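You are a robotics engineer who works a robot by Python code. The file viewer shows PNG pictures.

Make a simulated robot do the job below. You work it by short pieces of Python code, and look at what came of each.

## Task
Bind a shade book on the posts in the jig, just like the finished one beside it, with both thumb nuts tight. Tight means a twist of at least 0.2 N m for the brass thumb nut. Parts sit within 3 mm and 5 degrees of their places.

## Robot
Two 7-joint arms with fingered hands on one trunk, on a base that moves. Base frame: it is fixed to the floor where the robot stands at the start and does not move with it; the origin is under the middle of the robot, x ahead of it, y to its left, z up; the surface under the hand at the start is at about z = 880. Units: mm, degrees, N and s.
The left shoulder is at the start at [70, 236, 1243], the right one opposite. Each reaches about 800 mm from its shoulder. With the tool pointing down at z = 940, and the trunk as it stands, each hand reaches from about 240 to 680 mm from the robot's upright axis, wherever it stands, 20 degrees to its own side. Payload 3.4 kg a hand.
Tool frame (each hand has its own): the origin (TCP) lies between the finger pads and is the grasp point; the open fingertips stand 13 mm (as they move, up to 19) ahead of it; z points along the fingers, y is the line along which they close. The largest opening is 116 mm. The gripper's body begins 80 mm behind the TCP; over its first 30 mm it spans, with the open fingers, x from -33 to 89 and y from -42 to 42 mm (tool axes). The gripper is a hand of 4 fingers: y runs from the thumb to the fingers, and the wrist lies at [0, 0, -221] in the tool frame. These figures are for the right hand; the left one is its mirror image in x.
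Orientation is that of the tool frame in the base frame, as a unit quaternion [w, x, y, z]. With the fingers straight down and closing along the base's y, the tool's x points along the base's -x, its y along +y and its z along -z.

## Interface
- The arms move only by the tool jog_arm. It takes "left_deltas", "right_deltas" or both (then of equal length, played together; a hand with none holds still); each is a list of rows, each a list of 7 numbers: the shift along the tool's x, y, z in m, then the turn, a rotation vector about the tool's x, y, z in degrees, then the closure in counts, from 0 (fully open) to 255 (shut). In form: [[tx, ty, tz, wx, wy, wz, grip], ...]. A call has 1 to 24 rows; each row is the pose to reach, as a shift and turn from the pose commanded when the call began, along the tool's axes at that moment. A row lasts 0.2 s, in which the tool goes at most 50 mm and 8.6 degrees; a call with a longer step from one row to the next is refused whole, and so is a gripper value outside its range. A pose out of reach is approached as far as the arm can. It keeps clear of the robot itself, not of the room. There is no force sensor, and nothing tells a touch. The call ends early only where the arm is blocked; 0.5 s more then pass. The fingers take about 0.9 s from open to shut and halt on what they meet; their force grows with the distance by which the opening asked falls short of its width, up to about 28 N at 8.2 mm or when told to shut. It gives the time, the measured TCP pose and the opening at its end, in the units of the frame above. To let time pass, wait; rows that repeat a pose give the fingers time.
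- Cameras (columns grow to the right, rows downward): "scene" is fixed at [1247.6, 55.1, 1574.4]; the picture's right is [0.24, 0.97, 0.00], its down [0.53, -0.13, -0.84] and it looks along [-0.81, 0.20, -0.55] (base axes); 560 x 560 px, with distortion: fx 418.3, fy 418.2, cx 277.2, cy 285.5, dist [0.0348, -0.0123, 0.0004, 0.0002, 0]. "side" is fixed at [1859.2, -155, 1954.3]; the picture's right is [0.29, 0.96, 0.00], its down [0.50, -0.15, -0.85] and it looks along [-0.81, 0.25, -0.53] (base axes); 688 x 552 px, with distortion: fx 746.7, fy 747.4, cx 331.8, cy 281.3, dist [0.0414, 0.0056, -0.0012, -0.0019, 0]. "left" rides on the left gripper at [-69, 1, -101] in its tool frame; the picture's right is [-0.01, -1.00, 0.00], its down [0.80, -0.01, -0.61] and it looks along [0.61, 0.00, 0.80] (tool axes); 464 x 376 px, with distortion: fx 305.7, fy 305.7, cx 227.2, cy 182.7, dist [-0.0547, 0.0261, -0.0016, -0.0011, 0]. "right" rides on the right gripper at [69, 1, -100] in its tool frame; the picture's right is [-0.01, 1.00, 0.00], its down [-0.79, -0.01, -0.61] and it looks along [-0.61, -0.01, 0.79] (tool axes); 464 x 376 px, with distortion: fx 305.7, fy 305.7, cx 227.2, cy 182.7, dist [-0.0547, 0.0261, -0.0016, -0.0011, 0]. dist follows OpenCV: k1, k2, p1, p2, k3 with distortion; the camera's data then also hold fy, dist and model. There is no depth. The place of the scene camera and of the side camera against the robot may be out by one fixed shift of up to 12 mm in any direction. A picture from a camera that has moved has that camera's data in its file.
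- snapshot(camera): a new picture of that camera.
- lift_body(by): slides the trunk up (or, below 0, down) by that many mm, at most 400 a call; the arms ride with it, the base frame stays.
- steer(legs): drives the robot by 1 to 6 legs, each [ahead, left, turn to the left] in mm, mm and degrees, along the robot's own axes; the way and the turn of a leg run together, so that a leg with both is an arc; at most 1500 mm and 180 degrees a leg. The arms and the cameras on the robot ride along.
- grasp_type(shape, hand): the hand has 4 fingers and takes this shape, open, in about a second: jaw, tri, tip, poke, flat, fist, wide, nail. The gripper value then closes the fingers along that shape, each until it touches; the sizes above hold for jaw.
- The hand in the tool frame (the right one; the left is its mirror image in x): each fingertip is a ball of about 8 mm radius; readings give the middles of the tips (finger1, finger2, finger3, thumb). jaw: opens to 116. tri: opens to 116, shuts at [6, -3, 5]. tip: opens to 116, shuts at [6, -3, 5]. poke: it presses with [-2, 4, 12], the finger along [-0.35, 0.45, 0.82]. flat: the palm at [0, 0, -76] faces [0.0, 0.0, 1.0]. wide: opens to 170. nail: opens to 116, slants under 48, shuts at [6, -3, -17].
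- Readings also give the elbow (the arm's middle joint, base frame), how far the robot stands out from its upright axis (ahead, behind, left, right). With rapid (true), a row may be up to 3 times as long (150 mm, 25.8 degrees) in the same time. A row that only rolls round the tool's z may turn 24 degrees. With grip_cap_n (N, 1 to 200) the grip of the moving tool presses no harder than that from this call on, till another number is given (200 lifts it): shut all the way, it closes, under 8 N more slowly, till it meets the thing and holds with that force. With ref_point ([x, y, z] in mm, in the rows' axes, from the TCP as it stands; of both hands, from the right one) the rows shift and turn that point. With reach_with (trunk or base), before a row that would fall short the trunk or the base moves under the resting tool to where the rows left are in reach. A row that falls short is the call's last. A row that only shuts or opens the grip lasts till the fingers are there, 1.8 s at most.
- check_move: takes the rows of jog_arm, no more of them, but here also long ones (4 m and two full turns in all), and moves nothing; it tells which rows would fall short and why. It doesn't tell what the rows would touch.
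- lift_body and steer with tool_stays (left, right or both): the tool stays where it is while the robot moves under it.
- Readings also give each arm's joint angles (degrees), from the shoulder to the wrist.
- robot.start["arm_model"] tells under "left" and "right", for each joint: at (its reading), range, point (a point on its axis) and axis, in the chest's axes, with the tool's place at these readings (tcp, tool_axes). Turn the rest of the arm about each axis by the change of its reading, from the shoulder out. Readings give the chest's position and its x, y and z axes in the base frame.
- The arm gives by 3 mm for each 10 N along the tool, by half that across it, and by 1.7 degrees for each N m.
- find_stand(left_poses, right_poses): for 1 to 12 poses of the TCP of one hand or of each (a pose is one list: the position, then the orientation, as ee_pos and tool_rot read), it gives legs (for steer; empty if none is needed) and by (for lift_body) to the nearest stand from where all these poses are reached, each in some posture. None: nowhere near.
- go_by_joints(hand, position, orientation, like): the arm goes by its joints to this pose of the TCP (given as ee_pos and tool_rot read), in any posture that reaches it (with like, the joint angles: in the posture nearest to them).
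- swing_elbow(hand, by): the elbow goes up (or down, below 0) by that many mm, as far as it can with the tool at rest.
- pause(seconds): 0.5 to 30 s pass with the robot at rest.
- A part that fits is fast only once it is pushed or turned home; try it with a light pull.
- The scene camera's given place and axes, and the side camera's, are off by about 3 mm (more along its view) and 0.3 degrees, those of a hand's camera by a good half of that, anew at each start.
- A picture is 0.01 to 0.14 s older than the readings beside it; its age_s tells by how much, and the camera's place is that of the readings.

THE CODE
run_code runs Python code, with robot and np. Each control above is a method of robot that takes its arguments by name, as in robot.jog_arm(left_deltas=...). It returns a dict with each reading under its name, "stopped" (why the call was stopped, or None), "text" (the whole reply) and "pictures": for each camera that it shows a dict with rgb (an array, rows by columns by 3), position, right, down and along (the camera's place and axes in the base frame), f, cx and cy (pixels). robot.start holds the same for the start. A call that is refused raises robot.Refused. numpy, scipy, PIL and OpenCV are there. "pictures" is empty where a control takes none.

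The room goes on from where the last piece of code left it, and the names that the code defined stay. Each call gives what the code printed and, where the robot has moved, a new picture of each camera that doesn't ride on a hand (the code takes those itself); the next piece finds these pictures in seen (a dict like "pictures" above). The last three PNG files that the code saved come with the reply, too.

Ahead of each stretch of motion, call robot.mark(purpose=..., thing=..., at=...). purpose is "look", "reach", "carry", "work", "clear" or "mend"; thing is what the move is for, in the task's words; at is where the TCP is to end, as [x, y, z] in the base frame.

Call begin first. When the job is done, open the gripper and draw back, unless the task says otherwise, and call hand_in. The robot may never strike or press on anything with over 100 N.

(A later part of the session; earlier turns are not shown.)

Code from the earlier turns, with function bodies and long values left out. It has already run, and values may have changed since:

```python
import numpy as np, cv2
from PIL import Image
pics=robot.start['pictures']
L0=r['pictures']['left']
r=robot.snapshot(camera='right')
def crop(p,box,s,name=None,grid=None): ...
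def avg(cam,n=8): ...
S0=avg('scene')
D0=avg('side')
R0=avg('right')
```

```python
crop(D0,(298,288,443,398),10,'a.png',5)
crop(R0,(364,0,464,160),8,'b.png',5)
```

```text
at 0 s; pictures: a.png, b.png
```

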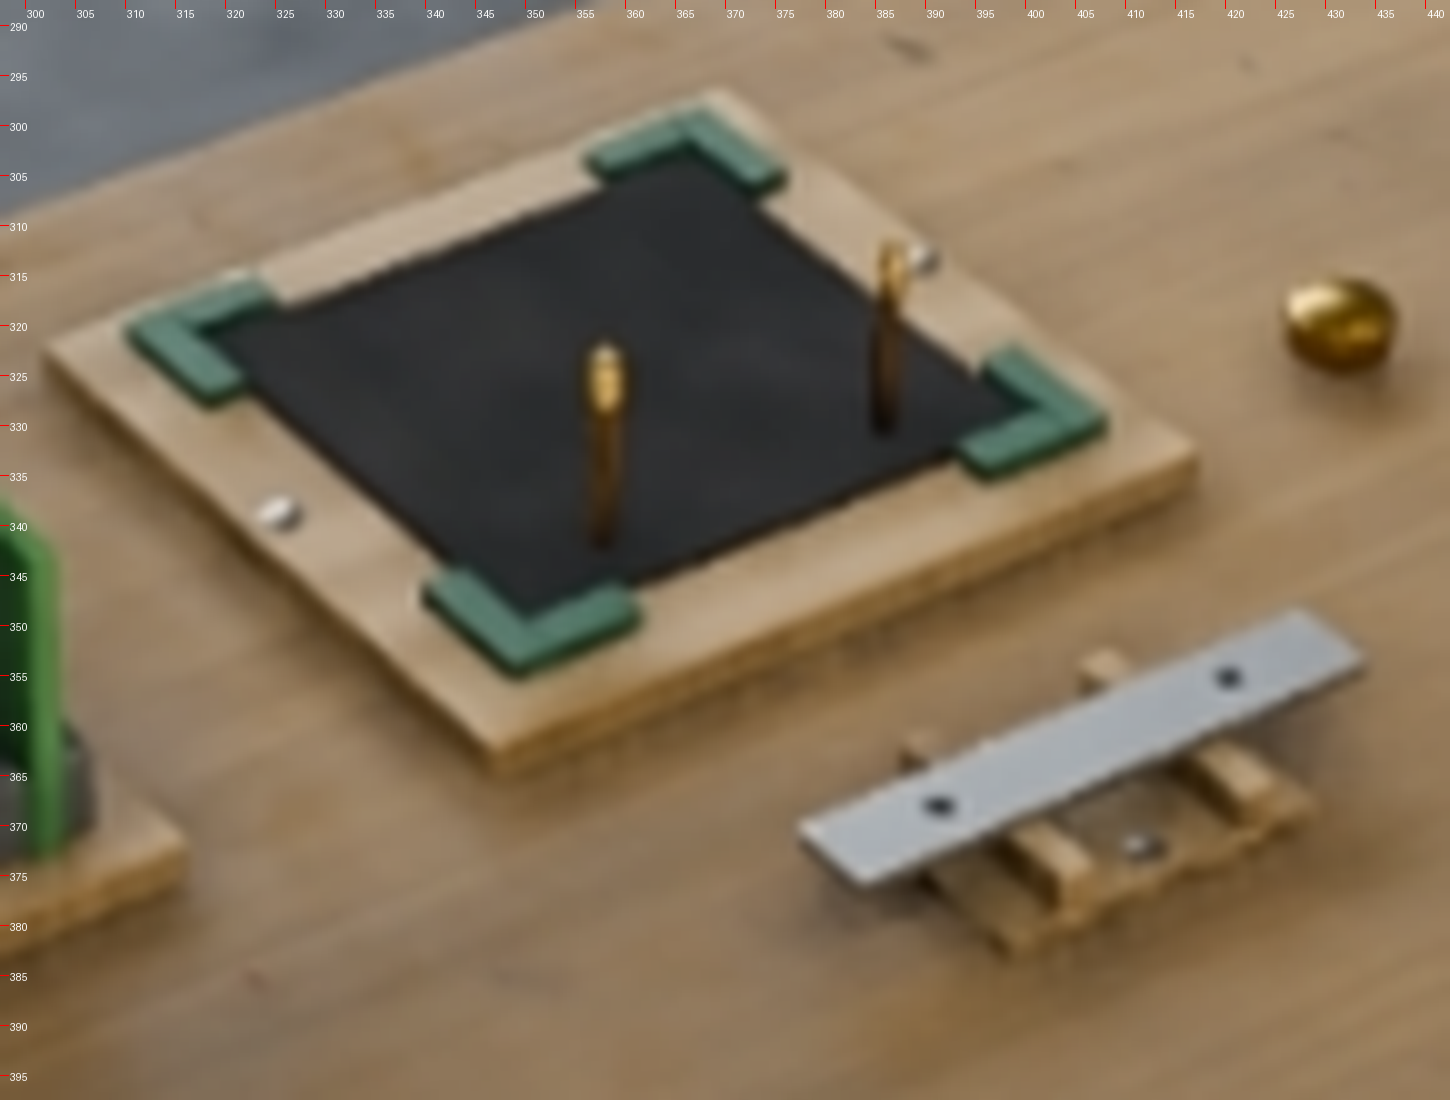

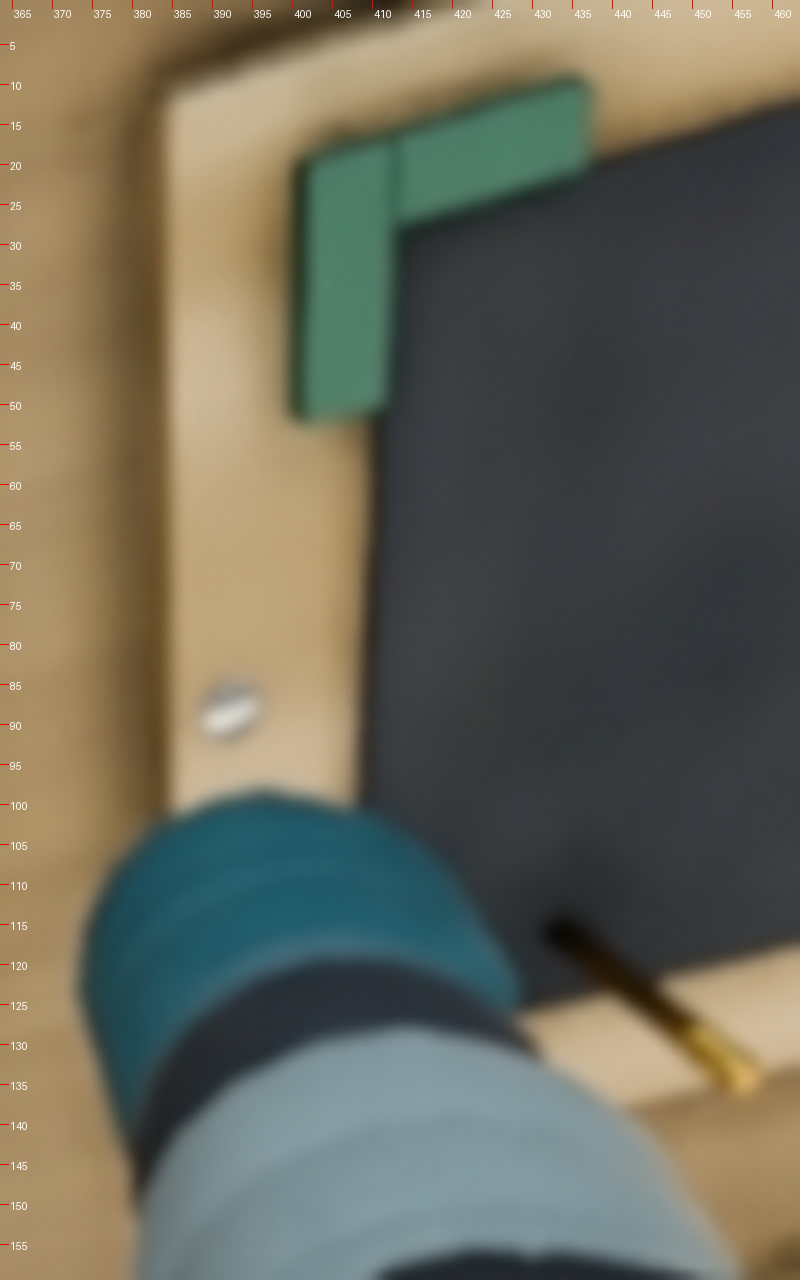

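```python
from scipy.spatial.transform import Rotation as Rot
from scipy.optimize import least_squares
np.set_printoptions(precision=2,suppress=True,linewidth=160)
def camR(p):
    M=np.array([p['right'],p['down'],p['along']],float); U,_,V=np.linalg.svd(M); return U@V
def proj(p,X):
    X=np.atleast_2d(np.array(X,float)); c=(X-np.array(p['position']))@camR(p).T
    x=c[:,0]/c[:,2]; y=c[:,1]/c[:,2]; k1,k2,p1,p2,k3=p['dist']; r2=x*x+y*y
    d=1+k1*r2+k2*r2**2+k3*r2**3
    xd=x*d+2*p1*x*y+p2*(r2+2*x*x); yd=y*d+p1*(r2+2*y*y)+2*p2*x*y
    return np.stack([p['f']*xd+p['cx'],p['fy']*yd+p['cy']],1)
def ray(p,uv):
    K=np.array([[p['f'],0,p['cx']],[0,p['fy'],p['cy']],[0,0,1]])
    n=cv2.undistortPointsIter(np.array(uv,float).reshape(1,1,2),K,np.array(p['dist']),None,None,(3,50,1e-10)).ravel()
    d=camR(p).T@np.array([n[0],n[1],1]); return np.array(p['position'],float),d/np.linalg.norm(d)
def onz(p,uv,z):
    o,d=ray(p,uv); return o+d*(z-o[2])/d[2]
def tri(obs):
    A=np.zeros((3,3));b=np.zeros(3)
    for p,uv in obs:
        o,d=ray(p,uv); M=np.eye(3)-np.outer(d,d); A+=M;b+=M@o
    X=np.linalg.solve(A,b)
    return least_squares(lambda X:np.concatenate([proj(p,X)[0]-uv for p,uv in obs]),X).x
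def un(box,s,d): return {k:np.array([box[0]+v[0]/s-.5,box[1]+v[1]/s-.5]) for k,v in d.items()}
oS=un((90,295),7,dict(rb1=(79,634),rb2=(216,1040),rb3=(1259,573),pinkN=(117,378),pinkF=(238,705),yelN=(237,292),yelF=(375,598),grayF=(537,632),orN=(515,327),orF=(678,615),blueN=(604,127),blueF=(783,400),blkN=(750,288),blkF=(933,572),purN=(840,95),purF=(1035,347),grnN=(951,138),grnF=(1157,387),rs1=(166,803)))
oD=un((140,290),7,dict(rb1=(75,667),rb2=(303,970),rb3=(1238,572),pinkN=(140,390),pinkF=(343,640),yelN=(252,303),yelF=(460,550),grayN=(374,346),grayF=(586,590),orN=(490,348),orF=(705,588),blueN=(584,146),blueF=(808,378),purN=(801,116),purF=(1025,328),grnN=(905,160),grnF=(1135,377),rs1=(204,793),blkF=(925,530)))
oR=un((70,30),5,dict(rb1=(76,452),rb3=(1323,647),pinkN=(52,660),pinkF=(345,1072),yelN=(172,657),yelF=(459,1090),grayN=(367,537),grayF=(602,972),orN=(533,457),orF=(733,905),blueN=(675,550),blueF=(875,1048),purN=(1057,402),purF=(1172,935),grnN=(1218,289),grnF=(1293,818),blkN=(862,320),blkF=(992,806)))
oS.update(un((255,290),10,dict(j1=(55,328),j2=(697,92),j3=(1162,465),j4=(472,778),js1=(266,508),js2=(886,263),p1b=(580,552),p1t=(590,375),p2b=(854,438),p2t=(877,275),nut1=(1294,335),sh1=(923,873),sh2=(1214,732),sc1=(779,893),sc2=(845,963),sc3=(1352,718),sc4=(1280,657))))
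oD.update(un((298,288),10,dict(j1=(45,348),j2=(718,90),j3=(1197,447),j4=(497,748),js1=(279,513),js2=(920,258),p1b=(601,540),p1t=(605,350),p2b=(883,427),p2t=(893,245),nut1=(1340,320),sh1=(939,805),sh2=(1228,678),sc1=(797,826),sc2=(864,884),sc3=(1366,660),sc4=(1298,606))))
oR.update(un((364,0),8,dict(j1=(168,97),js1=(231,712),p1b=(560,932),p1t=(748,1082))))
oS.update(un((395,275),13,dict(nut2=(1266,348),bn1=(795,378),bn2=(1015,225),bk1=(108,403),bk2=(716,722))))
oD.update(un((445,268),13,dict(nut2=(1331,347),bn1=(775,385),bn2=(1025,220),bk1=(118,440),bk2=(708,738))))
def adj(p,v):
    q=dict(p); q['position']=np.array(p['position'])+v[:3]; M=camR(p)@Rot.from_rotvec(np.radians(v[3:6])).as_matrix().T
    q['right'],q['down'],q['along']=M; return q
names=[k for k in set(oS)|set(oD)|set(oR) if (k in oS)+(k in oD)+(k in oR)>=2]; names.sort()
X0=np.array([tri([(p,o[k]) for p,o in ((S0,oS),(D0,oD),(R0,oR)) if k in o]) for k in names])
def res(v):
    sh=v[18:21]
    cs=[adj(S0,v[:6]+np.r_[sh,0,0,0]),adj(D0,v[6:12]+np.r_[sh,0,0,0]),adj(R0,v[12:18])]; X=v[21:].reshape(-1,3); out=[]
    for c,o,sg in zip(cs,(oS,oD,oR),(.4,.4,.6)):
        idx=[i for i,k in enumerate(names) if k in o]
        out.append(((proj(c,X[idx])-np.array([o[names[i]] for i in idx]))/sg).ravel())
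    out+= [v[:3]/3,v[3:6]/.3,v[6:9]/3,v[9:12]/.3,v[12:15]/1.5,v[15:18]/.2,sh/6]
    return np.concatenate(out)
s=least_squares(res,np.r_[np.zeros(21),X0.ravel()],loss='soft_l1')
print(s.x[:21],s.cost)
P=dict(zip(names,s.x[21:].reshape(-1,3)))
vS=s.x[:6]+np.r_[s.x[18:21],0,0,0]; vD=s.x[6:12]+np.r_[s.x[18:21],0,0,0]
for k in names: print(k,P[k])
```

```text
[-4.13 -0.75 -0.44 -0.09  0.05 -0.18  1.91 -0.3  -0.27  0.   -0.32 -0.05  0.21  0.26  0.18  0.   -0.02  0.23 -3.89 -5.66 -3.16] 19.407590656213955
bk1 [404.06 613.95 880.91]
bk2 [528.54 679.25 879.42]
blkF [610.85  86.54 943.85]
blkN [470.74  46.33 941.47]
blueF [ 622.14   50.58 1023.89]
blueN [ 483.75    8.53 1024.12]
bn1 [497.08 702.49 936.41]
bn2 [464.41 773.24 940.43]
grayF [643.36 -22.31 976.31]
grayN [506.13 -64.3  977.39]
grnF [589.02 159.14 976.4 ]
grnN [451.04 117.14 975.82]
j1 [393.78 209.83 890.09]
j2 [344.69 402.82 898.95]
j3 [512.74 467.05 888.84]
j4 [581.3  266.64 893.77]
js1 [481.5  244.29 894.7 ]
js2 [422.21 429.24 892.08]
nut1 [473.73 521.48 889.46]
nut2 [455.   854.77 889.46]
orF [632.24  14.06 960.98]
orN [495.   -27.98 960.8 ]
p1b [518.47 312.52 897.87]
p1t [518.08 312.4  952.01]
p2b [491.28 393.45 895.09]
p2t [512.4  385.22 963.73]
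pinkF [666.32 -94.65 992.76]
pinkN [ 528.57 -136.5   992.35]
purF [ 598.83  122.66 1009.09]
purN [ 461.65   81.35 1007.17]
rb1 [ 525.96 -168.54  891.  ]
rb2 [ 687.27 -118.13  892.79]
rb3 [590.75 190.24 893.24]
rs1 [ 602.34 -136.97  893.95]
sc1 [644.22 316.   908.14]
sc2 [662.97 324.58 904.2 ]
sc3 [619.44 463.35 903.07]
sc4 [601.21 453.91 907.35]
sh1 [644.93 349.06 906.86]
sh2 [616.73 430.56 903.42]
yelF [ 654.67  -58.37 1009.07]
yelN [ 517.26 -100.54 1008.85]
at 0 s; pictures: none, as the robot has not moved
```

```python
Sa=adj(S0,vS); Da=adj(D0,vD); Ra=adj(R0,s.x[12:18])
dirs=[P[c+'F']-P[c+'N'] for c in('pink','yel','gray','or','blue','pur','grn')]
print([round(np.degrees(np.arctan2(d[1],d[0])),2) for d in dirs],[round(np.linalg.norm(d),1) for d in dirs])
A=np.radians(16.9); U=np.array([np.cos(A),np.sin(A),0]); V=np.array([-np.sin(A),np.cos(A),0]); Z=np.array([0,0,1.]); TB=np.array([U,V,Z])
def tb(X): return np.array(X)@TB.T
def bt(X): return np.array(X,float)@TB
for k in names: print(k,tb(P[k]))
print('planes')
for k,z in dict(j1=892,j2=892,j3=892,j4=892,p1b=895,p2b=895,p1t=952,p2t=952,nut1=891,nut2=891,sh1=906,sh2=906,sc1=906,sc2=906,sc3=906,sc4=906,bk1=882,bk2=882).items():
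    print(k,tb(onz(Sa,oS[k],z)),tb(onz(Da,oD[k],z)))
print('edge',[tb(onz(Sa,uv,880)) for uv in [(90,367),(255,309),(0,399)]], tb(onz(L0,(0,118),880)),tb(onz(L0,(370,1),880)))
crop(L0,(0,0,464,376),3,'a.png',20)
crop(S0,(0,0,400,300),4,'b.png',20)
crop(D0,(40,0,420,270),4,'c.png',20)
```

```text
[np.float64(16.9), np.float64(17.06), np.float64(17.01), np.float64(17.03), np.float64(16.9), np.float64(16.76), np.float64(16.93)] [np.float64(144.0), np.float64(143.7), np.float64(143.5), np.float64(143.5), np.float64(144.6), np.float64(143.3), np.float64(144.2)]
bk1 [565.08 469.97 880.91]
bk2 [703.17 496.27 879.42]
blkF [609.63 -94.77 943.85]
blkN [463.88 -92.51 941.47]
blueF [ 609.98 -132.46 1023.89]
blueN [ 465.34 -132.46 1024.12]
bn1 [679.82 527.65 936.41]
bn2 [669.14 604.84 940.43]
grayF [ 609.1  -208.37  976.31]
grayN [ 465.58 -208.66  977.39]
grnF [609.85 -18.97 976.4 ]
grnN [465.62 -19.04 975.82]
j1 [437.77  86.29 890.09]
j2 [446.9  285.22 898.95]
j3 [626.36 297.82 888.84]
j4 [633.71  86.14 893.77]
js1 [531.73  93.77 894.7 ]
js2 [528.76 287.96 892.08]
nut1 [604.87 361.25 889.46]
nut2 [683.83 685.59 889.46]
orF [ 609.03 -170.34  960.98]
orN [ 465.49 -170.67  960.8 ]
p1b [586.93 148.3  897.87]
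p1t [586.52 148.3  952.01]
p2b [584.44 233.65 895.09]
p2t [602.25 219.63 963.73]
pinkF [ 610.03 -284.26  992.76]
pinkN [ 466.07 -284.26  992.35]
purF [ 608.62  -56.72 1009.09]
purN [ 465.36  -56.37 1007.17]
rb1 [ 454.25 -314.15  891.  ]
rb2 [ 623.25 -312.82  892.79]
rb3 [620.55  10.29 893.24]
rs1 [ 536.51 -306.15  893.95]
sc1 [708.26 115.07 908.14]
sc2 [728.7  117.84 904.2 ]
sc3 [727.38 263.27 903.07]
sc4 [707.2  259.54 907.35]
sh1 [718.55 146.5  906.86]
sh2 [715.26 232.68 903.42]
yelF [ 609.43 -246.16 1009.07]
yelN [ 465.7  -246.57 1008.85]
planes
j1 [439.94  84.94 892.  ] [440.07  85.19 892.  ]
j2 [439.11 291.42 892.  ] [438.42 291.7  892.  ]
j3 [628.95 295.25 892.  ] [629.73 294.63 892.  ]
j4 [632.36  87.37 892.  ] [631.73  87.27 892.  ]
p1b [584.46 150.31 895.  ] [583.62 150.68 895.  ]
p2b [584.36 233.52 895.  ] [584.33 233.92 895.  ]
p1t [586.68 148.56 952.  ] [586.03 148.7  952.  ]
p2t [590.73 229.81 952.  ] [588.83 230.6  952.  ]
nut1 [605.95 360.31 891.  ] [606.79 359.17 891.  ]
nut2 [685.18 683.03 891.  ] [685.15 683.84 891.  ]
sh1 [717.92 147.09 906.  ] [717.71 147.2  906.  ]
sh2 [717.12 230.67 906.  ] [717.78 230.29 906.  ]
sc1 [706.76 116.74 906.  ] [706.09 116.43 906.  ]
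sc2 [729.94 116.56 906.  ] [730.44 116.57 906.  ]
sc3 [729.52 260.47 906.  ] [730.11 260.86 906.  ]
sc4 [706.27 260.36 906.  ] [705.78 261.11 906.  ]
bk1 [566.34 468.34 882.  ] [566.02 469.13 882.  ]
bk2 [705.08 493.14 882.  ] [705.59 493.49 882.  ]
edge [array([ 369.62, -323.7 ,  880.  ]), array([367.6 , 108.54, 880.  ]), array([ 371.36, -502.51,  880.  ])] [366.73 670.69 880.  ] [367.71 108.   880.  ]
at 0 s; pictures: a.png, b.png, c.png
```

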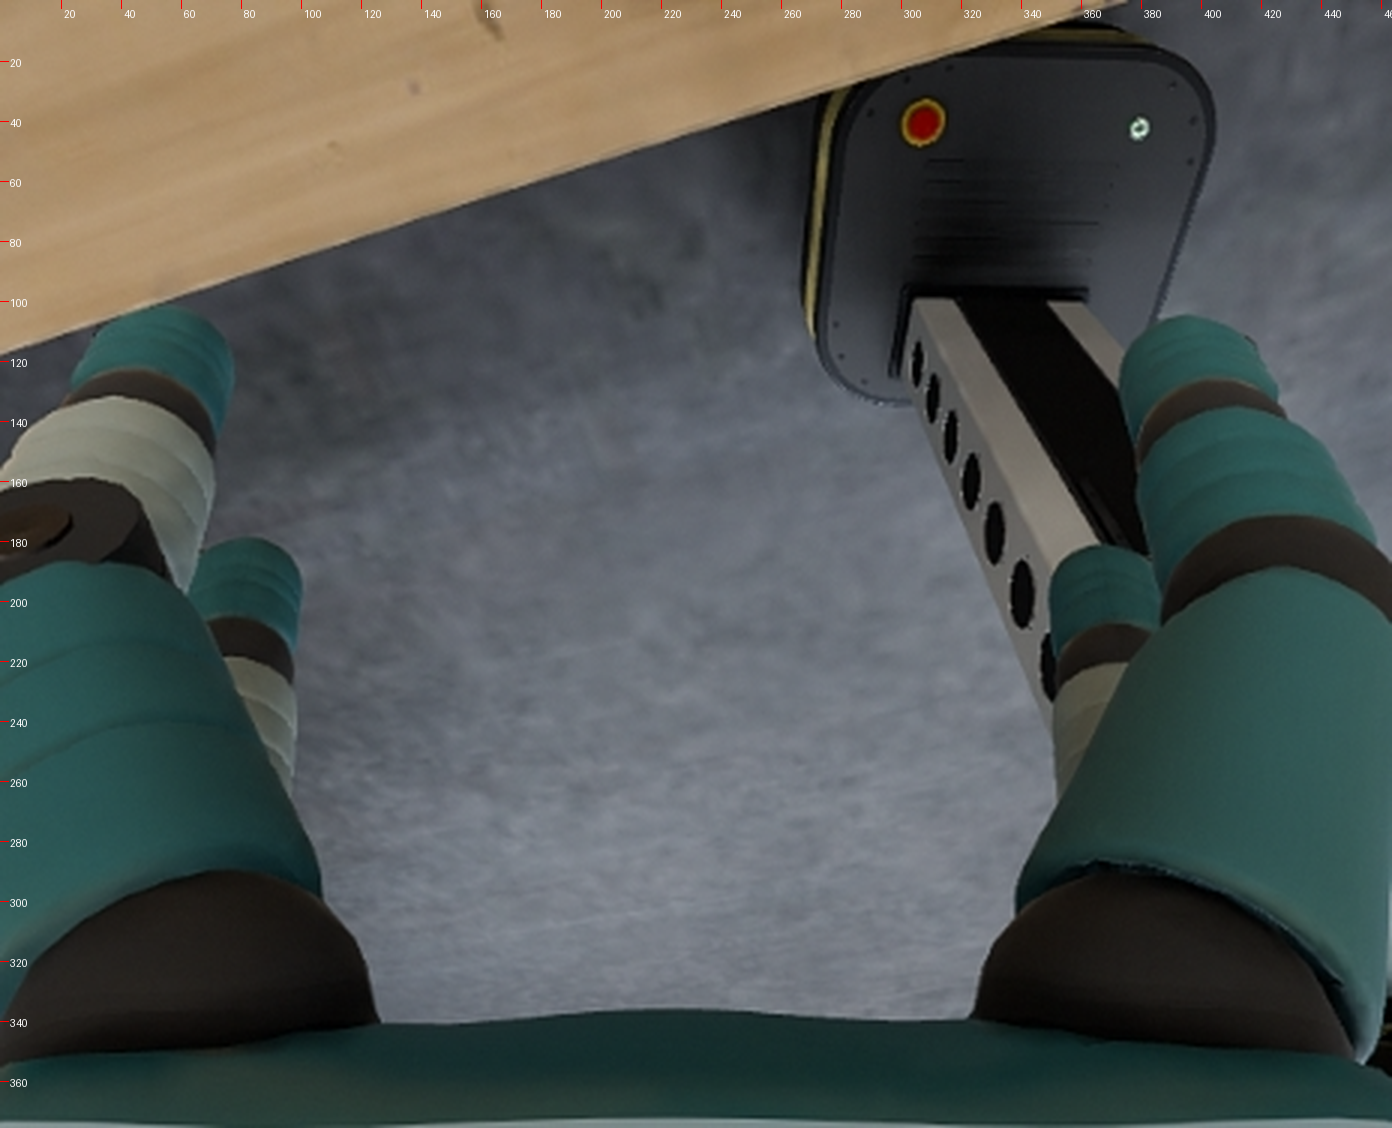

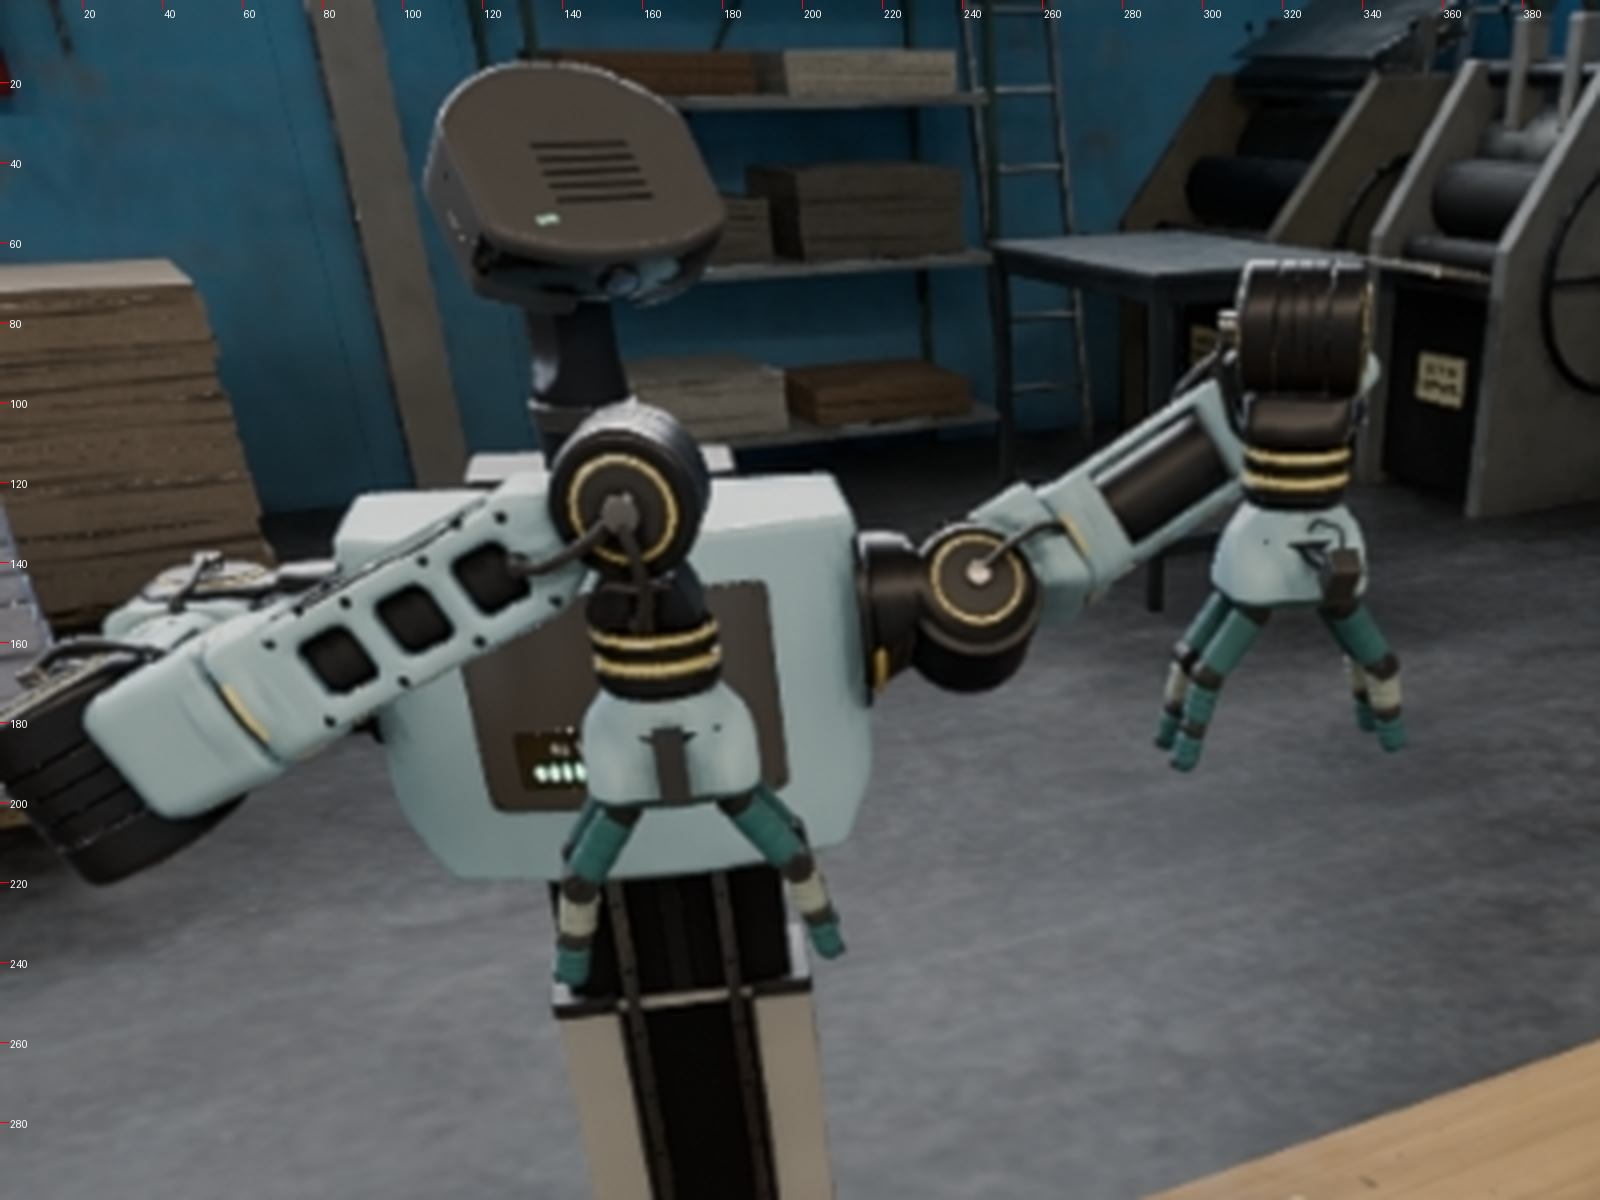

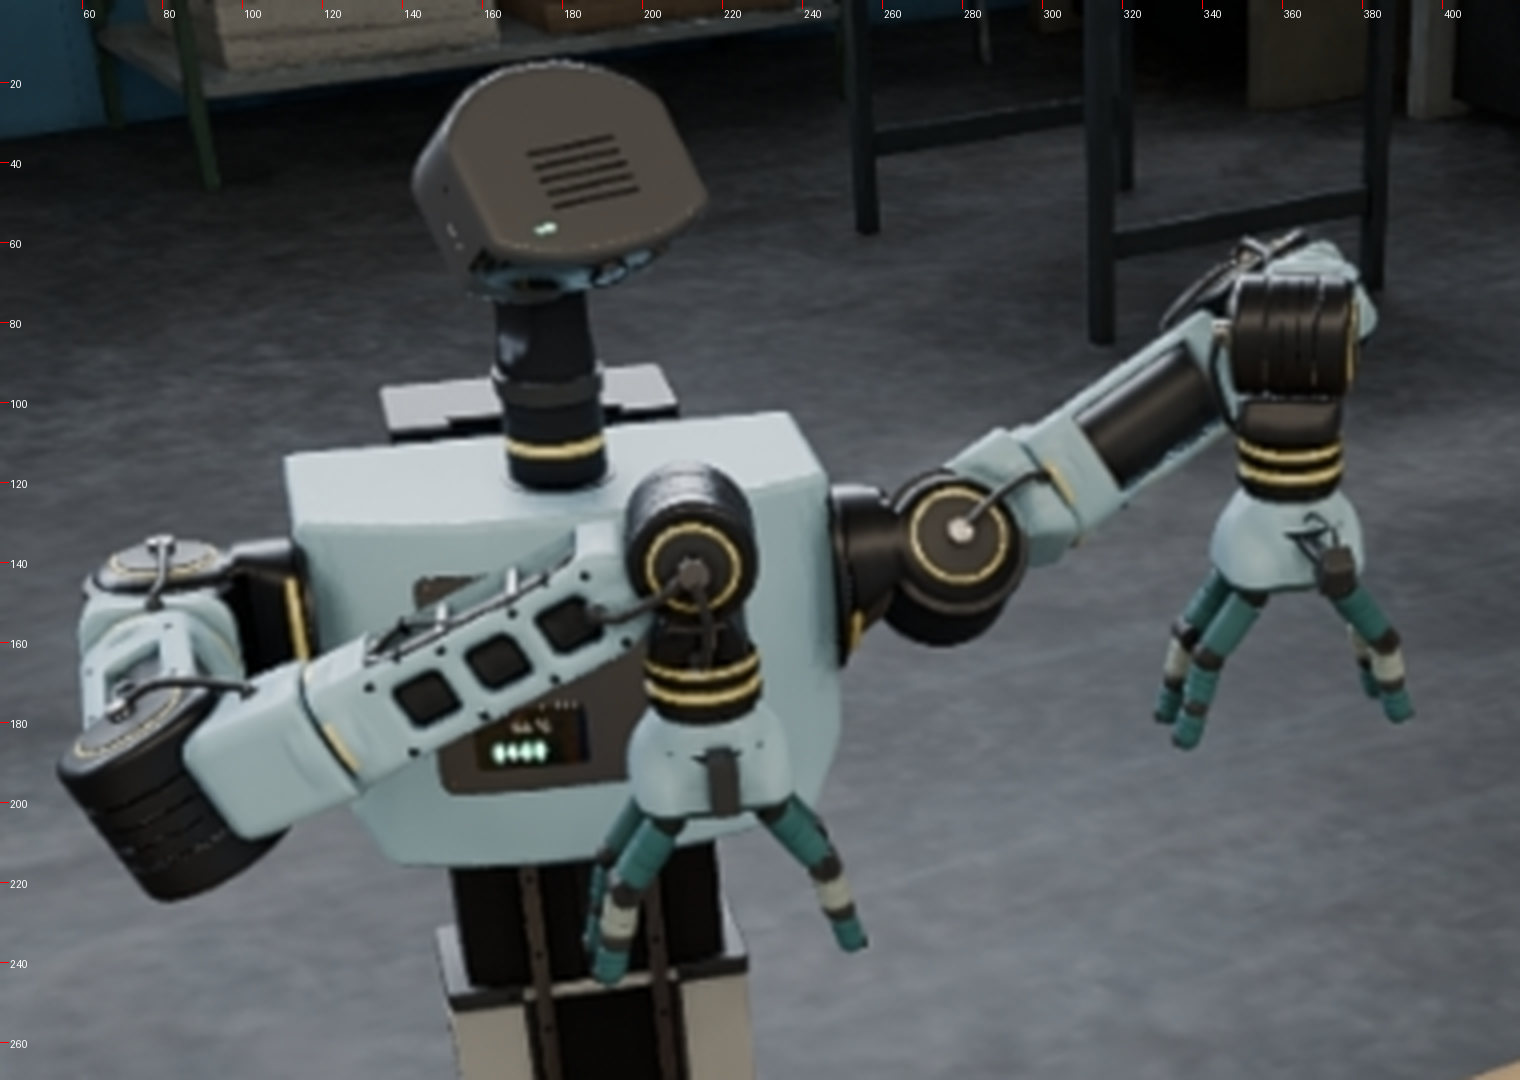

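```python
AM=robot.start['arm_model']
def fk(h,q,full=False):
    m=AM[h]; Rm=np.eye(3); t=np.zeros(3); pts=[]; axs=[]
    for i in range(7):
        a=np.array(m['axis'][i]); a=a/np.linalg.norm(a); p=np.array(m['point'][i])
        pts.append(Rm@p+t); axs.append(Rm@a)
        r=Rot.from_rotvec(a*np.radians(q[i]-m['at'][i])).as_matrix()
        t=Rm@(p-r@p)+t; Rm=Rm@r
    pos=Rm@np.array(m['tcp'])+t; Ro=Rm@np.array(m['tool_axes']).T
    return (pos,Ro,np.array(pts),np.array(axs)) if full else (pos,Ro)
def ik_step(h,q,pos,Ro,iters=30):
    rg=np.array(AM[h]['range']); q=np.array(q,float); mid=rg.mean(1); half=(rg[:,1]-rg[:,0])/2
    for it in range(iters):
        p,Rc,pts,axs=fk(h,q,True)
        e=np.r_[(pos-p)/200,Rot.from_matrix(Ro@Rc.T).as_rotvec()]
        J=np.vstack([np.cross(axs,p-pts).T/200,axs.T])
        x=(q-mid)/half; w=1/(1+3*x**8); Wm=np.diag(w)
        Ji=Wm@J.T@np.linalg.inv(J@Wm@J.T+1e-3*np.eye(6))
        dq=Ji@e+(np.eye(7)-Ji@J)@(-0.03*x**5)
        n=np.abs(dq).max()
        if n>.2: dq*=.2/n
        q=np.clip(q+np.degrees(dq),rg[:,0],rg[:,1])
    p,Rc=fk(h,q); return q,np.linalg.norm(pos-p),np.degrees(np.linalg.norm(Rot.from_matrix(Ro@Rc.T).as_rotvec()))
def Rz(a): return Rot.from_euler('z',a,degrees=True).as_matrix()
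def Rx(a): return Rot.from_euler('x',a,degrees=True).as_matrix()
def Ry(a): return Rot.from_euler('y',a,degrees=True).as_matrix()
# orientations in bench frame (columns = tool axes)
DOWN=np.array([[-1,0,0],[0,1,0],[0,0,-1.]]).T
FLAT=np.array([[0,1,0],[0,0,1],[1,0,0.]]).T
def sim(h,stand,wps,q0,verbose=True,n=8):
    # stand=(u,v,heading rel. bench, chest z)
    c=np.array([stand[0],stand[1],stand[3]]); Rb=Rz(stand[2]); q=np.array(q0,float)
    p0,R0_=fk(h,q); p0=Rb@p0+c; R0_=Rb@R0_; worst=0
    for p1,R1 in wps:
        p1=np.array(p1,float); rv=Rot.from_matrix(R0_.T@R1).as_rotvec()
        for t in np.linspace(0,1,n+1)[1:]:
            q,ep,er=ik_step(h,q,Rb.T@(p0+(p1-p0)*t-c),Rb.T@R0_@Rot.from_rotvec(rv*t).as_matrix(),12); worst=max(worst,ep)
        _,_,pts,_=fk(h,q,True)
        if verbose: print(h,p1,np.round(q),round(ep,1),round(er,1),'elbow',np.round(Rb@pts[3]+c))
        p0,R0_=p1,R1
    return worst
qR=robot.start['right_joint angles']; qL=robot.start['left_joint angles']
print('base front',[onz(L0,(355,11),z) for z in (100,200,300)])
for st in [(30,200,0,1243),(60,240,0,1243),(60,180,0,1243)]:
    print(st)
    sim('right',st,[((538,-132,1060),DOWN),((538,-132,1005),DOWN),((538,-132,1150),DOWN),((485,190,1000),FLAT),((485,190,925),FLAT),((440,190,925),FLAT),((538,-284,1080),DOWN),((538,-284,975),DOWN),((538,-284,1130),DOWN),((560,190,970),FLAT)],qR)
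    sim('left',st,[((560,190,1060),Rz(a)@DOWN) for a in (0,-45,-90,-135,-180)],qL)
```

```text
base front [array([206.59, -67.85, 100.  ]), array([219.7 , -30.11, 200.  ]), array([232.81,   7.63, 300.  ])]
(30, 200, 0, 1243)
right [ 538. -132. 1060.] [100.  59. -96.  89.  95. -92. -60.] 0.0 0.0 elbow [ 261. -258. 1267.]
right [ 538. -132. 1005.] [ 92.  59. -96.  89.  91. -86. -60.] 0.0 0.0 elbow [ 261. -259. 1246.]
right [ 538. -132. 1150.] [ 112.   56.  -99.   84.  101. -101.  -62.] 0.0 0.0 elbow [ 264. -248. 1306.]
right [ 485.  190. 1000.] [ 40.  22. -96. 112. -51. -94.  93.] 0.0 0.0 elbow [ 267. -112. 1040.]
right [485. 190. 925.] [ 21.  19. -83.  97. -68. -80.  98.] 0.0 0.0 elbow [ 199. -100.  995.]
right [440. 190. 925.] [  9.  19. -78. 102. -78. -77.  95.] 0.0 0.0 elbow [ 145. -101.  979.]
right [ 538. -284. 1080.] [  76.   63.  -57.   69.   76. -107.  -87.] 0.0 0.0 elbow [ 244. -270. 1222.]
right [ 538. -284.  975.] [ 73.  65. -74.  70.  83. -88. -86.] 0.0 0.0 elbow [ 234. -275. 1210.]
right [ 538. -284. 1130.] [ 102.   63.  -88.   66.   90. -104.  -87.] 0.0 0.0 elbow [ 243. -269. 1276.]
right [560. 190. 970.] [ 36.  19. -84.  96. -53. -78.  97.] 0.0 0.0 elbow [ 258.  -98. 1028.]
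left [ 560.  190. 1060.] [-66. 147.  70.  77. -68.  78. -29.] 179.4 23.5 elbow [ 324.  560. 1335.]
left [ 560.  190. 1060.] [-66. 147.  70.  77. -68.  78. -74.] 179.4 23.5 elbow [ 324.  560. 1335.]
left [ 560.  190. 1060.] [ -66.  147.   70.   77.  -68.   78. -119.] 179.5 23.5 elbow [ 324.  560. 1335.]
left [ 560.  190. 1060.] [ -66.  147.   71.   77.  -68.   78. -164.] 179.8 23.5 elbow [ 324.  560. 1335.]
left [ 560.  190. 1060.] [ -66.  147.   80.   76.  -71.   83. -172.] 192.3 57.4 elbow [ 323.  559. 1339.]
(60, 240, 0, 1243)
right [ 538. -132. 1060.] [100.  68. -96.  95.  94. -93. -64.] 0.0 0.0 elbow [ 254. -241. 1262.]
right [ 538. -132. 1005.] [ 91.  69. -95.  95.  90. -87. -63.] 0.0 0.0 elbow [ 254. -242. 1244.]
right [ 538. -132. 1150.] [ 113.   65.  -97.   90.  100. -104.  -65.] 0.0 0.0 elbow [ 261. -233. 1295.]
right [ 485.  190. 1000.] [ 39.  30. -99. 121. -55. -97.  94.] 0.0 0.0 elbow [ 282. -111. 1046.]
right [485. 190. 925.] [ 17.  28. -84. 106. -71. -81.  99.] 0.0 0.0 elbow [ 207. -100. 1000.]
right [440. 190. 925.] [  4.  28. -78. 110. -82. -78.  97.] 0.0 0.0 elbow [ 151. -100.  989.]
right [ 538. -284. 1080.] [-35. 138.  -5.  71. -32.  68.  72.] 0.0 0.0 elbow [ 266. -182. 1394.]
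right [ 538. -284.  975.] [-49. 127.  10.  71. -48.  60.  80.] 0.0 0.0 elbow [ 274. -214. 1331.]
right [ 538. -284. 1130.] [-32. 128.  14.  67. -52.  82.  80.] 0.0 0.0 elbow [ 243. -210. 1374.]
right [560. 190. 970.] [ -66.  147.   40.  124.  -11. -115.  141.] 294.0 32.2 elbow [ 355. -132. 1320.]
left [ 560.  190. 1060.] [-66. 147.  73.  82. -69.  78. -21.] 196.7 26.2 elbow [ 354.  600. 1336.]
left [ 560.  190. 1060.] [-66. 147.  73.  82. -68.  78. -66.] 196.7 26.2 elbow [ 354.  600. 1336.]
left [ 560.  190. 1060.] [ -66.  147.   73.   82.  -69.   78. -111.] 196.8 26.2 elbow [ 354.  600. 1336.]
left [ 560.  190. 1060.] [ -66.  147.   73.   82.  -69.   78. -156.] 197.0 26.2 elbow [ 354.  600. 1336.]
left [ 560.  190. 1060.] [ -66.  147.   80.   81.  -71.   81. -172.] 205.2 52.9 elbow [ 353.  599. 1339.]
(60, 180, 0, 1243)
right [ 538. -132. 1060.] [100.  63. -96.  99.  95. -92. -54.] 0.0 0.0 elbow [ 277. -288. 1266.]
right [ 538. -132. 1005.] [ 92.  63. -96.  99.  90. -86. -54.] 0.0 0.0 elbow [ 277. -289. 1246.]
right [ 538. -132. 1150.] [ 113.   59.  -98.   94.  103. -102.  -55.] 0.0 0.0 elbow [ 280. -279. 1304.]
right [ 485.  190. 1000.] [ 38.  17. -98. 112. -54. -98.  91.] 0.0 0.0 elbow [ 291. -112. 1029.]
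right [485. 190. 925.] [ 17.  16. -83.  97. -72. -81.  96.] 0.0 0.0 elbow [ 209. -104.  984.]
right [440. 190. 925.] [  4.  16. -78. 101. -84. -78.  94.] 0.0 0.0 elbow [ 153. -104.  973.]
right [ 538. -284. 1080.] [  65.   68.  -47.   82.   78. -109.  -81.] 0.0 0.0 elbow [ 248. -303. 1209.]
right [ 538. -284.  975.] [ 66.  71. -67.  83.  83. -89. -80.] 0.0 0.0 elbow [ 234. -309. 1207.]
right [ 538. -284. 1130.] [  98.   70.  -82.   79.   90. -107.  -80.] 0.0 0.0 elbow [ 247. -305. 1265.]
right [560. 190. 970.] [ 34.  16. -87.  97. -55. -82.  95.] 0.0 0.0 elbow [ 282. -105. 1021.]
left [ 560.  190. 1060.] [-66. 147.  71.  84. -69.  78. -26.] 134.7 18.7 elbow [ 354.  540. 1335.]
left [ 560.  190. 1060.] [-66. 147.  71.  84. -69.  78. -71.] 134.7 18.7 elbow [ 354.  540. 1335.]
left [ 560.  190. 1060.] [ -66.  147.   71.   84.  -69.   78. -116.] 134.8 18.7 elbow [ 354.  540. 1335.]
left [ 560.  190. 1060.] [ -66.  147.   71.   84.  -69.   78. -161.] 135.1 18.7 elbow [ 354.  540. 1335.]
left [ 560.  190. 1060.] [ -66.  147.   79.   84.  -72.   82. -172.] 148.0 49.6 elbow [ 353.  539. 1339.]
at 0 s; pictures: none, as the robot has not moved
```

```python
def quat(Rb):  # bench-frame rotation -> base quaternion wxyz
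    q=Rot.from_matrix(TB.T@Rb).as_quat(); return [float(q[3]),float(q[0]),float(q[1]),float(q[2])]
def pose7(p,Rb): return [float(x) for x in bt(p)]+quat(Rb)
st=(70,190,0,1243)
c=np.array([70,190,1243.])
rng=np.random.default_rng(0)
rg=np.array(AM['left']['range'])
sols=[]
for i in range(40):
    q0=rg[:,0]+rng.random(7)*(rg[:,1]-rg[:,0])
    q,ep,er=ik_step('left',q0,np.array([580,190,1060.])-c,DOWN,150)
    if ep<1 and er<.5: sols.append(q)
for q in sorted(sols,key=lambda q:np.abs(q-qL).max()): print(np.round(q),np.round(fk('left',q,True)[2][3]+c))
sim('right',st,[((538,-132,1060),DOWN),((538,-132,1005),DOWN),((538,-132,1150),DOWN),((485,190,1000),FLAT),((485,190,925),FLAT),((440,190,925),FLAT),((538,-284,1080),DOWN),((538,-284,975),DOWN),((538,-284,1130),DOWN),((560,190,970),FLAT)],qR)
print(robot.find_stand(left_poses=[pose7((580,190,1060),DOWN)],right_poses=[pose7((538,-284,1100),DOWN),pose7((538,-284,975),DOWN),pose7((450,190,930),FLAT),pose7((560,190,970),FLAT)])['text'])
```

```text
[ 98.  10. -95.  72. -81.  89. -29.] [ 409.  443. 1280.]
[ 98.  10. -95.  72. -81.  89. -29.] [ 409.  443. 1281.]
[ 98.  10. -95.  72. -81.  89. -29.] [ 409.  443. 1281.]
[ 99.  10. -97.  72. -79.  88. -29.] [ 409.  442. 1286.]
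[100.  10. -97.  72. -79.  88. -29.] [ 408.  442. 1287.]
[ 105.    9. -105.   72.  -72.   83.  -30.] [ 404.  438. 1308.]
[ 107.    8. -108.   72.  -69.   81.  -31.] [ 402.  435. 1317.]
[ 108.    8. -110.   72.  -67.   80.  -31.] [ 401.  433. 1322.]
[ 106.    8. -107.   71.  110.  -82.  149.] [ 403.  436. 1314.]
[ 106.    8. -106.   71.  109.  -83.  150.] [ 404.  437. 1310.]
[  85.    9.  -76.   71.   81. -101.  151.] [ 412.  439. 1228.]
[ 95.  10. -90.  71.  95. -92. 152.] [ 411.  443. 1268.]
[ 89.   9. -81.  71.  86. -98. 152.] [ 412.  441. 1242.]
[ 94.  10. -89.  71.  94. -93. 152.] [ 411.  443. 1265.]
[ 91.  10. -85.  71.  90. -95. 152.] [ 412.  443. 1253.]
right [ 538. -132. 1060.] [100.  66. -96. 101.  95. -93. -54.] 0.0 0.0 elbow [ 275. -285. 1265.]
right [ 538. -132. 1005.] [ 92.  66. -96. 102.  90. -86. -54.] 0.0 0.0 elbow [ 276. -286. 1245.]
right [ 538. -132. 1150.] [ 113.   62.  -97.   96.  102. -102.  -55.] 0.0 0.0 elbow [ 279. -277. 1300.]
right [ 485.  190. 1000.] [ 37.  19. -98. 114. -56. -99.  90.] 0.0 0.0 elbow [ 294. -112. 1026.]
right [485. 190. 925.] [ 15.  18. -83. 100. -74. -81.  96.] 0.0 0.0 elbow [ 211. -104.  984.]
right [440. 190. 925.] [  2.  18. -78. 103. -85. -78.  94.] 0.0 0.0 elbow [ 154. -104.  974.]
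right [ 538. -284. 1080.] [-32. 120.  20.  84. 117. -78. -86.] 0.0 0.0 elbow [ 237. -281. 1351.]
right [ 538. -284.  975.] [-47. 120.  19.  84. 116. -63. -85.] 0.0 0.0 elbow [ 260. -281. 1322.]
right [ 538. -284. 1130.] [-30. 120.  24.  81. 117. -86. -86.] 0.0 0.0 elbow [ 233. -278. 1359.]
right [560. 190. 970.] [ -66.  147.   44.  124.   -7. -115.  141.] 332.3 33.7 elbow [ 365. -180. 1322.]
legs: [[75.0, 225.0, 0.0]]
by: 0.0
at 0 s; pictures: scene, side
```

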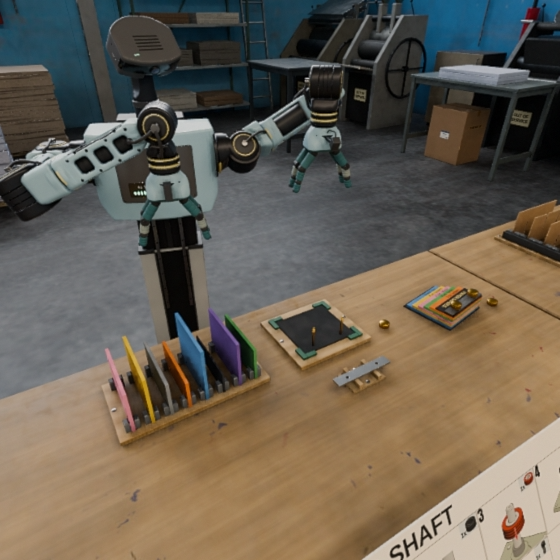

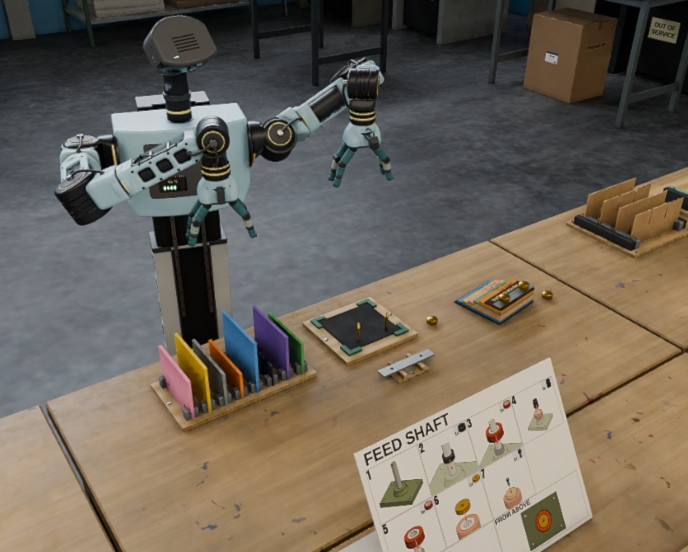

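```python
for st in [(50,160,-5,1243),(50,150,0,1243),(50,170,-10,1243)]:
    print(st)
    sim('right',st,[((538,-132,1060),DOWN),((538,-132,1150),DOWN),((440,190,1000),FLAT),((485,190,930),FLAT),((440,190,930),FLAT),((538,-284,1080),DOWN),((538,-284,975),DOWN),((538,-284,1100),DOWN),((560,190,970),FLAT),((538,-19,1000),DOWN)],qR)
    sim('left',st,[((580,190,1060),DOWN),((580,190,915),DOWN)],[100,10,-97,72,-79,88,-29])
```

```text
(50, 160, -5, 1243)
right [ 538. -132. 1060.] [100.  49. -96.  91.  96. -91. -54.] 0.0 0.0 elbow [ 277. -289. 1273.]
right [ 538. -132. 1150.] [ 113.   46. -100.   86.  105.  -98.  -56.] 0.0 0.0 elbow [ 275. -277. 1321.]
right [ 440.  190. 1000.] [  36.    9. -101.  108.  -57.  -99.   89.] 0.0 0.0 elbow [ 251. -113. 1018.]
right [485. 190. 930.] [ 20.   8. -85.  90. -71. -78.  96.] 0.0 0.0 elbow [ 191. -101.  985.]
right [440. 190. 930.] [  8.   9. -81.  95. -81. -76.  93.] 0.0 0.0 elbow [ 140. -102.  972.]
right [ 538. -284. 1080.] [  83.   58.  -69.   77.   83. -104.  -78.] 0.0 0.0 elbow [ 243. -316. 1232.]
right [ 538. -284.  975.] [ 79.  60. -83.  77.  85. -87. -78.] 0.0 0.0 elbow [ 236. -319. 1217.]
right [ 538. -284. 1100.] [100.  59. -90.  76.  93. -99. -78.] 0.0 0.0 elbow [ 239. -316. 1270.]
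right [560. 190. 970.] [ 33.   6. -84.  88. -57. -76.  94.] 0.0 0.0 elbow [ 248.  -98. 1014.]
right [ 538.  -19. 1000.] [ 85.  35. -87.  91.  86. -90. -39.] 0.0 0.0 elbow [ 324. -236. 1222.]
left [ 580.  190. 1060.] [ 102.   21. -101.   78.  -78.   86.  -30.] 0.0 0.0 elbow [ 403.  438. 1294.]
left [580. 190. 915.] [  85.   19. -103.   74.  -90.   75.  -30.] 0.0 0.0 elbow [ 408.  429. 1216.]
(50, 150, 0, 1243)
right [ 538. -132. 1060.] [100.  58. -96.  97.  96. -92. -50.] 0.0 0.0 elbow [ 286. -303. 1270.]
right [ 538. -132. 1150.] [ 115.   54. -100.   92.  105.  -99.  -52.] 0.0 0.0 elbow [ 286. -293. 1314.]
right [ 440.  190. 1000.] [  35.   11. -100.  109.  -58. -103.   88.] 0.0 0.0 elbow [ 271. -110. 1015.]
right [485. 190. 930.] [ 17.   9. -82.  92. -72. -80.  95.] 0.0 0.0 elbow [ 203. -104.  982.]
right [440. 190. 930.] [  6.   9. -78.  96. -83. -78.  92.] 0.0 0.0 elbow [ 151. -105.  970.]
right [ 538. -284. 1080.] [  72.   66.  -55.   84.   80. -107.  -76.] 0.0 0.0 elbow [ 249. -328. 1217.]
right [ 538. -284.  975.] [ 71.  69. -74.  84.  83. -88. -75.] 0.0 0.0 elbow [ 238. -333. 1210.]
right [ 538. -284. 1100.] [  95.   68.  -83.   83.   90. -102.  -75.] 0.0 0.0 elbow [ 244. -332. 1257.]
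right [560. 190. 970.] [ 34.   9. -85.  90. -56. -81.  94.] 0.0 0.0 elbow [ 273. -104. 1016.]
right [ 538.  -19. 1000.] [ 83.  42. -85.  97.  85. -91. -35.] 0.0 0.0 elbow [ 339. -250. 1218.]
left [ 580.  190. 1060.] [ 101.   14. -100.   71.  -77.   87.  -34.] 0.0 0.0 elbow [ 385.  424. 1293.]
left [580. 190. 915.] [  85.   12. -103.   67.  -89.   75.  -35.] 0.0 0.0 elbow [ 389.  415. 1214.]
(50, 170, -10, 1243)
right [ 538. -132. 1060.] [ 99.  41. -96.  84.  97. -91. -58.] 0.0 0.0 elbow [ 267. -271. 1275.]
right [ 538. -132. 1150.] [ 112.   38. -100.   78.  106.  -97.  -60.] 0.0 0.0 elbow [ 264. -258. 1324.]
right [ 440.  190. 1000.] [  36.    8. -102.  108.  -56.  -95.   89.] 0.0 0.0 elbow [ 228. -114. 1018.]
right [485. 190. 930.] [ 22.   7. -88.  89. -69. -75.  96.] 0.0 0.0 elbow [177. -96. 988.]
right [440. 190. 930.] [ 11.   9. -84.  94. -79. -73.  93.] 0.0 0.0 elbow [126. -97. 974.]
right [ 538. -284. 1080.] [  90.   50.  -79.   68.   86. -100.  -82.] 0.0 0.0 elbow [ 238. -297. 1248.]
right [ 538. -284.  975.] [ 83.  50. -88.  68.  87. -86. -82.] 0.0 0.0 elbow [ 235. -299. 1221.]
right [ 538. -284. 1100.] [100.  49. -93.  67.  94. -98. -82.] 0.0 0.0 elbow [ 236. -296. 1278.]
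right [560. 190. 970.] [ 31.   3. -82.  85. -60. -69.  93.] 0.0 0.0 elbow [ 219.  -88. 1009.]
right [ 538.  -19. 1000.] [ 85.  28. -88.  84.  86. -90. -43.] 0.0 0.0 elbow [ 309. -220. 1224.]
left [ 580.  190. 1060.] [ 103.   28. -101.   84.  -78.   86.  -26.] 0.0 0.0 elbow [ 420.  449. 1295.]
left [580. 190. 915.] [  86.   27. -103.   80.  -91.   74.  -26.] 0.0 0.0 elbow [ 426.  440. 1218.]
at 0 s; pictures: none, as the robot has not moved
```

```python
ST={}
def upd(r):
    ST.update({k:v for k,v in r.items() if k!='pictures'}); return r
def meas(h):
    q=ST[h+'_tool_rot']; return tb(ST[h+'_ee_pos']), TB@Rot.from_quat([q[1],q[2],q[3],q[0]]).as_matrix()
def show(*hs):
    for h in hs or('left','right'):
        p,R=meas(h); print(h,p,'x',np.round(R[:,0],3).tolist(),'z',np.round(R[:,2],3).tolist(),'open',ST[h+'_opening'],'q',ST[h+'_joint angles'],'elb',tb(ST[h+'_elbow']))
    print('t',ST['t'],'stopped',ST['stopped'],'chest',tb(ST['chest position']))
tgt=bt((55,165,0)); th=11.9+0.1
d=Rz(-th/2)@(tgt-np.array([1.4,-.5,0]))/np.sinc(np.radians(th/2)/np.pi)
print(d)
robot.mark(purpose='reach',thing='blue card in the rack',at=[float(x) for x in tgt+Rz(11.9)@np.array([409,30,1178.])])
r=upd(robot.steer(legs=[[float(d[0]),float(d[1]),th]])); print(r['text']); show()
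R1=avg('right'); crop(R1,(0,0,464,376),3,'a.png',20)
```

```text
[ 21.51 173.38   0.  ]
t: 1.4
left_ee_pos: [214.2, 618.4, 1216.7]
left_tool_rot: [-0.001, -0.104, 0.995, -0.003]
left_opening: 116.0
left_shape: jaw
left_fingertips: [[-19.2, 65.7, 4.7], [18.3, 66.3, 5.2], [19.3, -65.9, 5.3], [-18.3, -65.9, 5.4]]
left_joint angles: [37.3, 118.3, -9.8, 121.0, -54.4, 102.5, -66.9]
left_elbow: [-77.7, 645.4, 1361.1]
right_ee_pos: [398.2, 290.3, 1176.9]
right_tool_rot: [-0.002, -0.104, 0.995, -0.003]
right_opening: 115.8
right_shape: jaw
right_fingertips: [[19.8, 65.9, 5.4], [-19.5, 65.9, 5.0], [-19.5, -66.0, 5.9], [18.9, -65.6, 5.8]]
right_joint angles: [92.7, 6.6, -65.0, 88.0, 92.1, -115.4, -7.5]
right_elbow: [388.1, 4.8, 1270.1]
trunk travel left (down, up): [-750.0, 190.0]
robot x, y, heading: [4.6, 168.2, 11.9]
stands out: [451.0, 263.0, 564.0, 298.0]
chest position: [4.9, 180.8, 1243.1]
chest axes: [[0.9785, 0.2062, -0.0027], [-0.2062, 0.9785, -0.0079], [0.001, 0.0083, 1.0]]
left [ 384.72  529.43 1216.7 ] x [-0.996, 0.087, 0.003] z [-0.003, -0.006, -1.0] open 116.0 q [37.3, 118.3, -9.8, 121.0, -54.4, 102.5, -66.9] elb [ 113.27  640.12 1361.1 ]
right [ 465.39  162.01 1176.9 ] x [-0.996, 0.087, 0.005] z [-0.005, -0.005, -1.0] open 115.8 q [92.7, 6.6, -65.0, 88.0, 92.1, -115.4, -7.5] elb [ 372.73 -108.23 1270.1 ]
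t 1.4 stopped None chest [  57.25  171.57 1243.1 ]
at 1 s; pictures: scene, side, a.png
```

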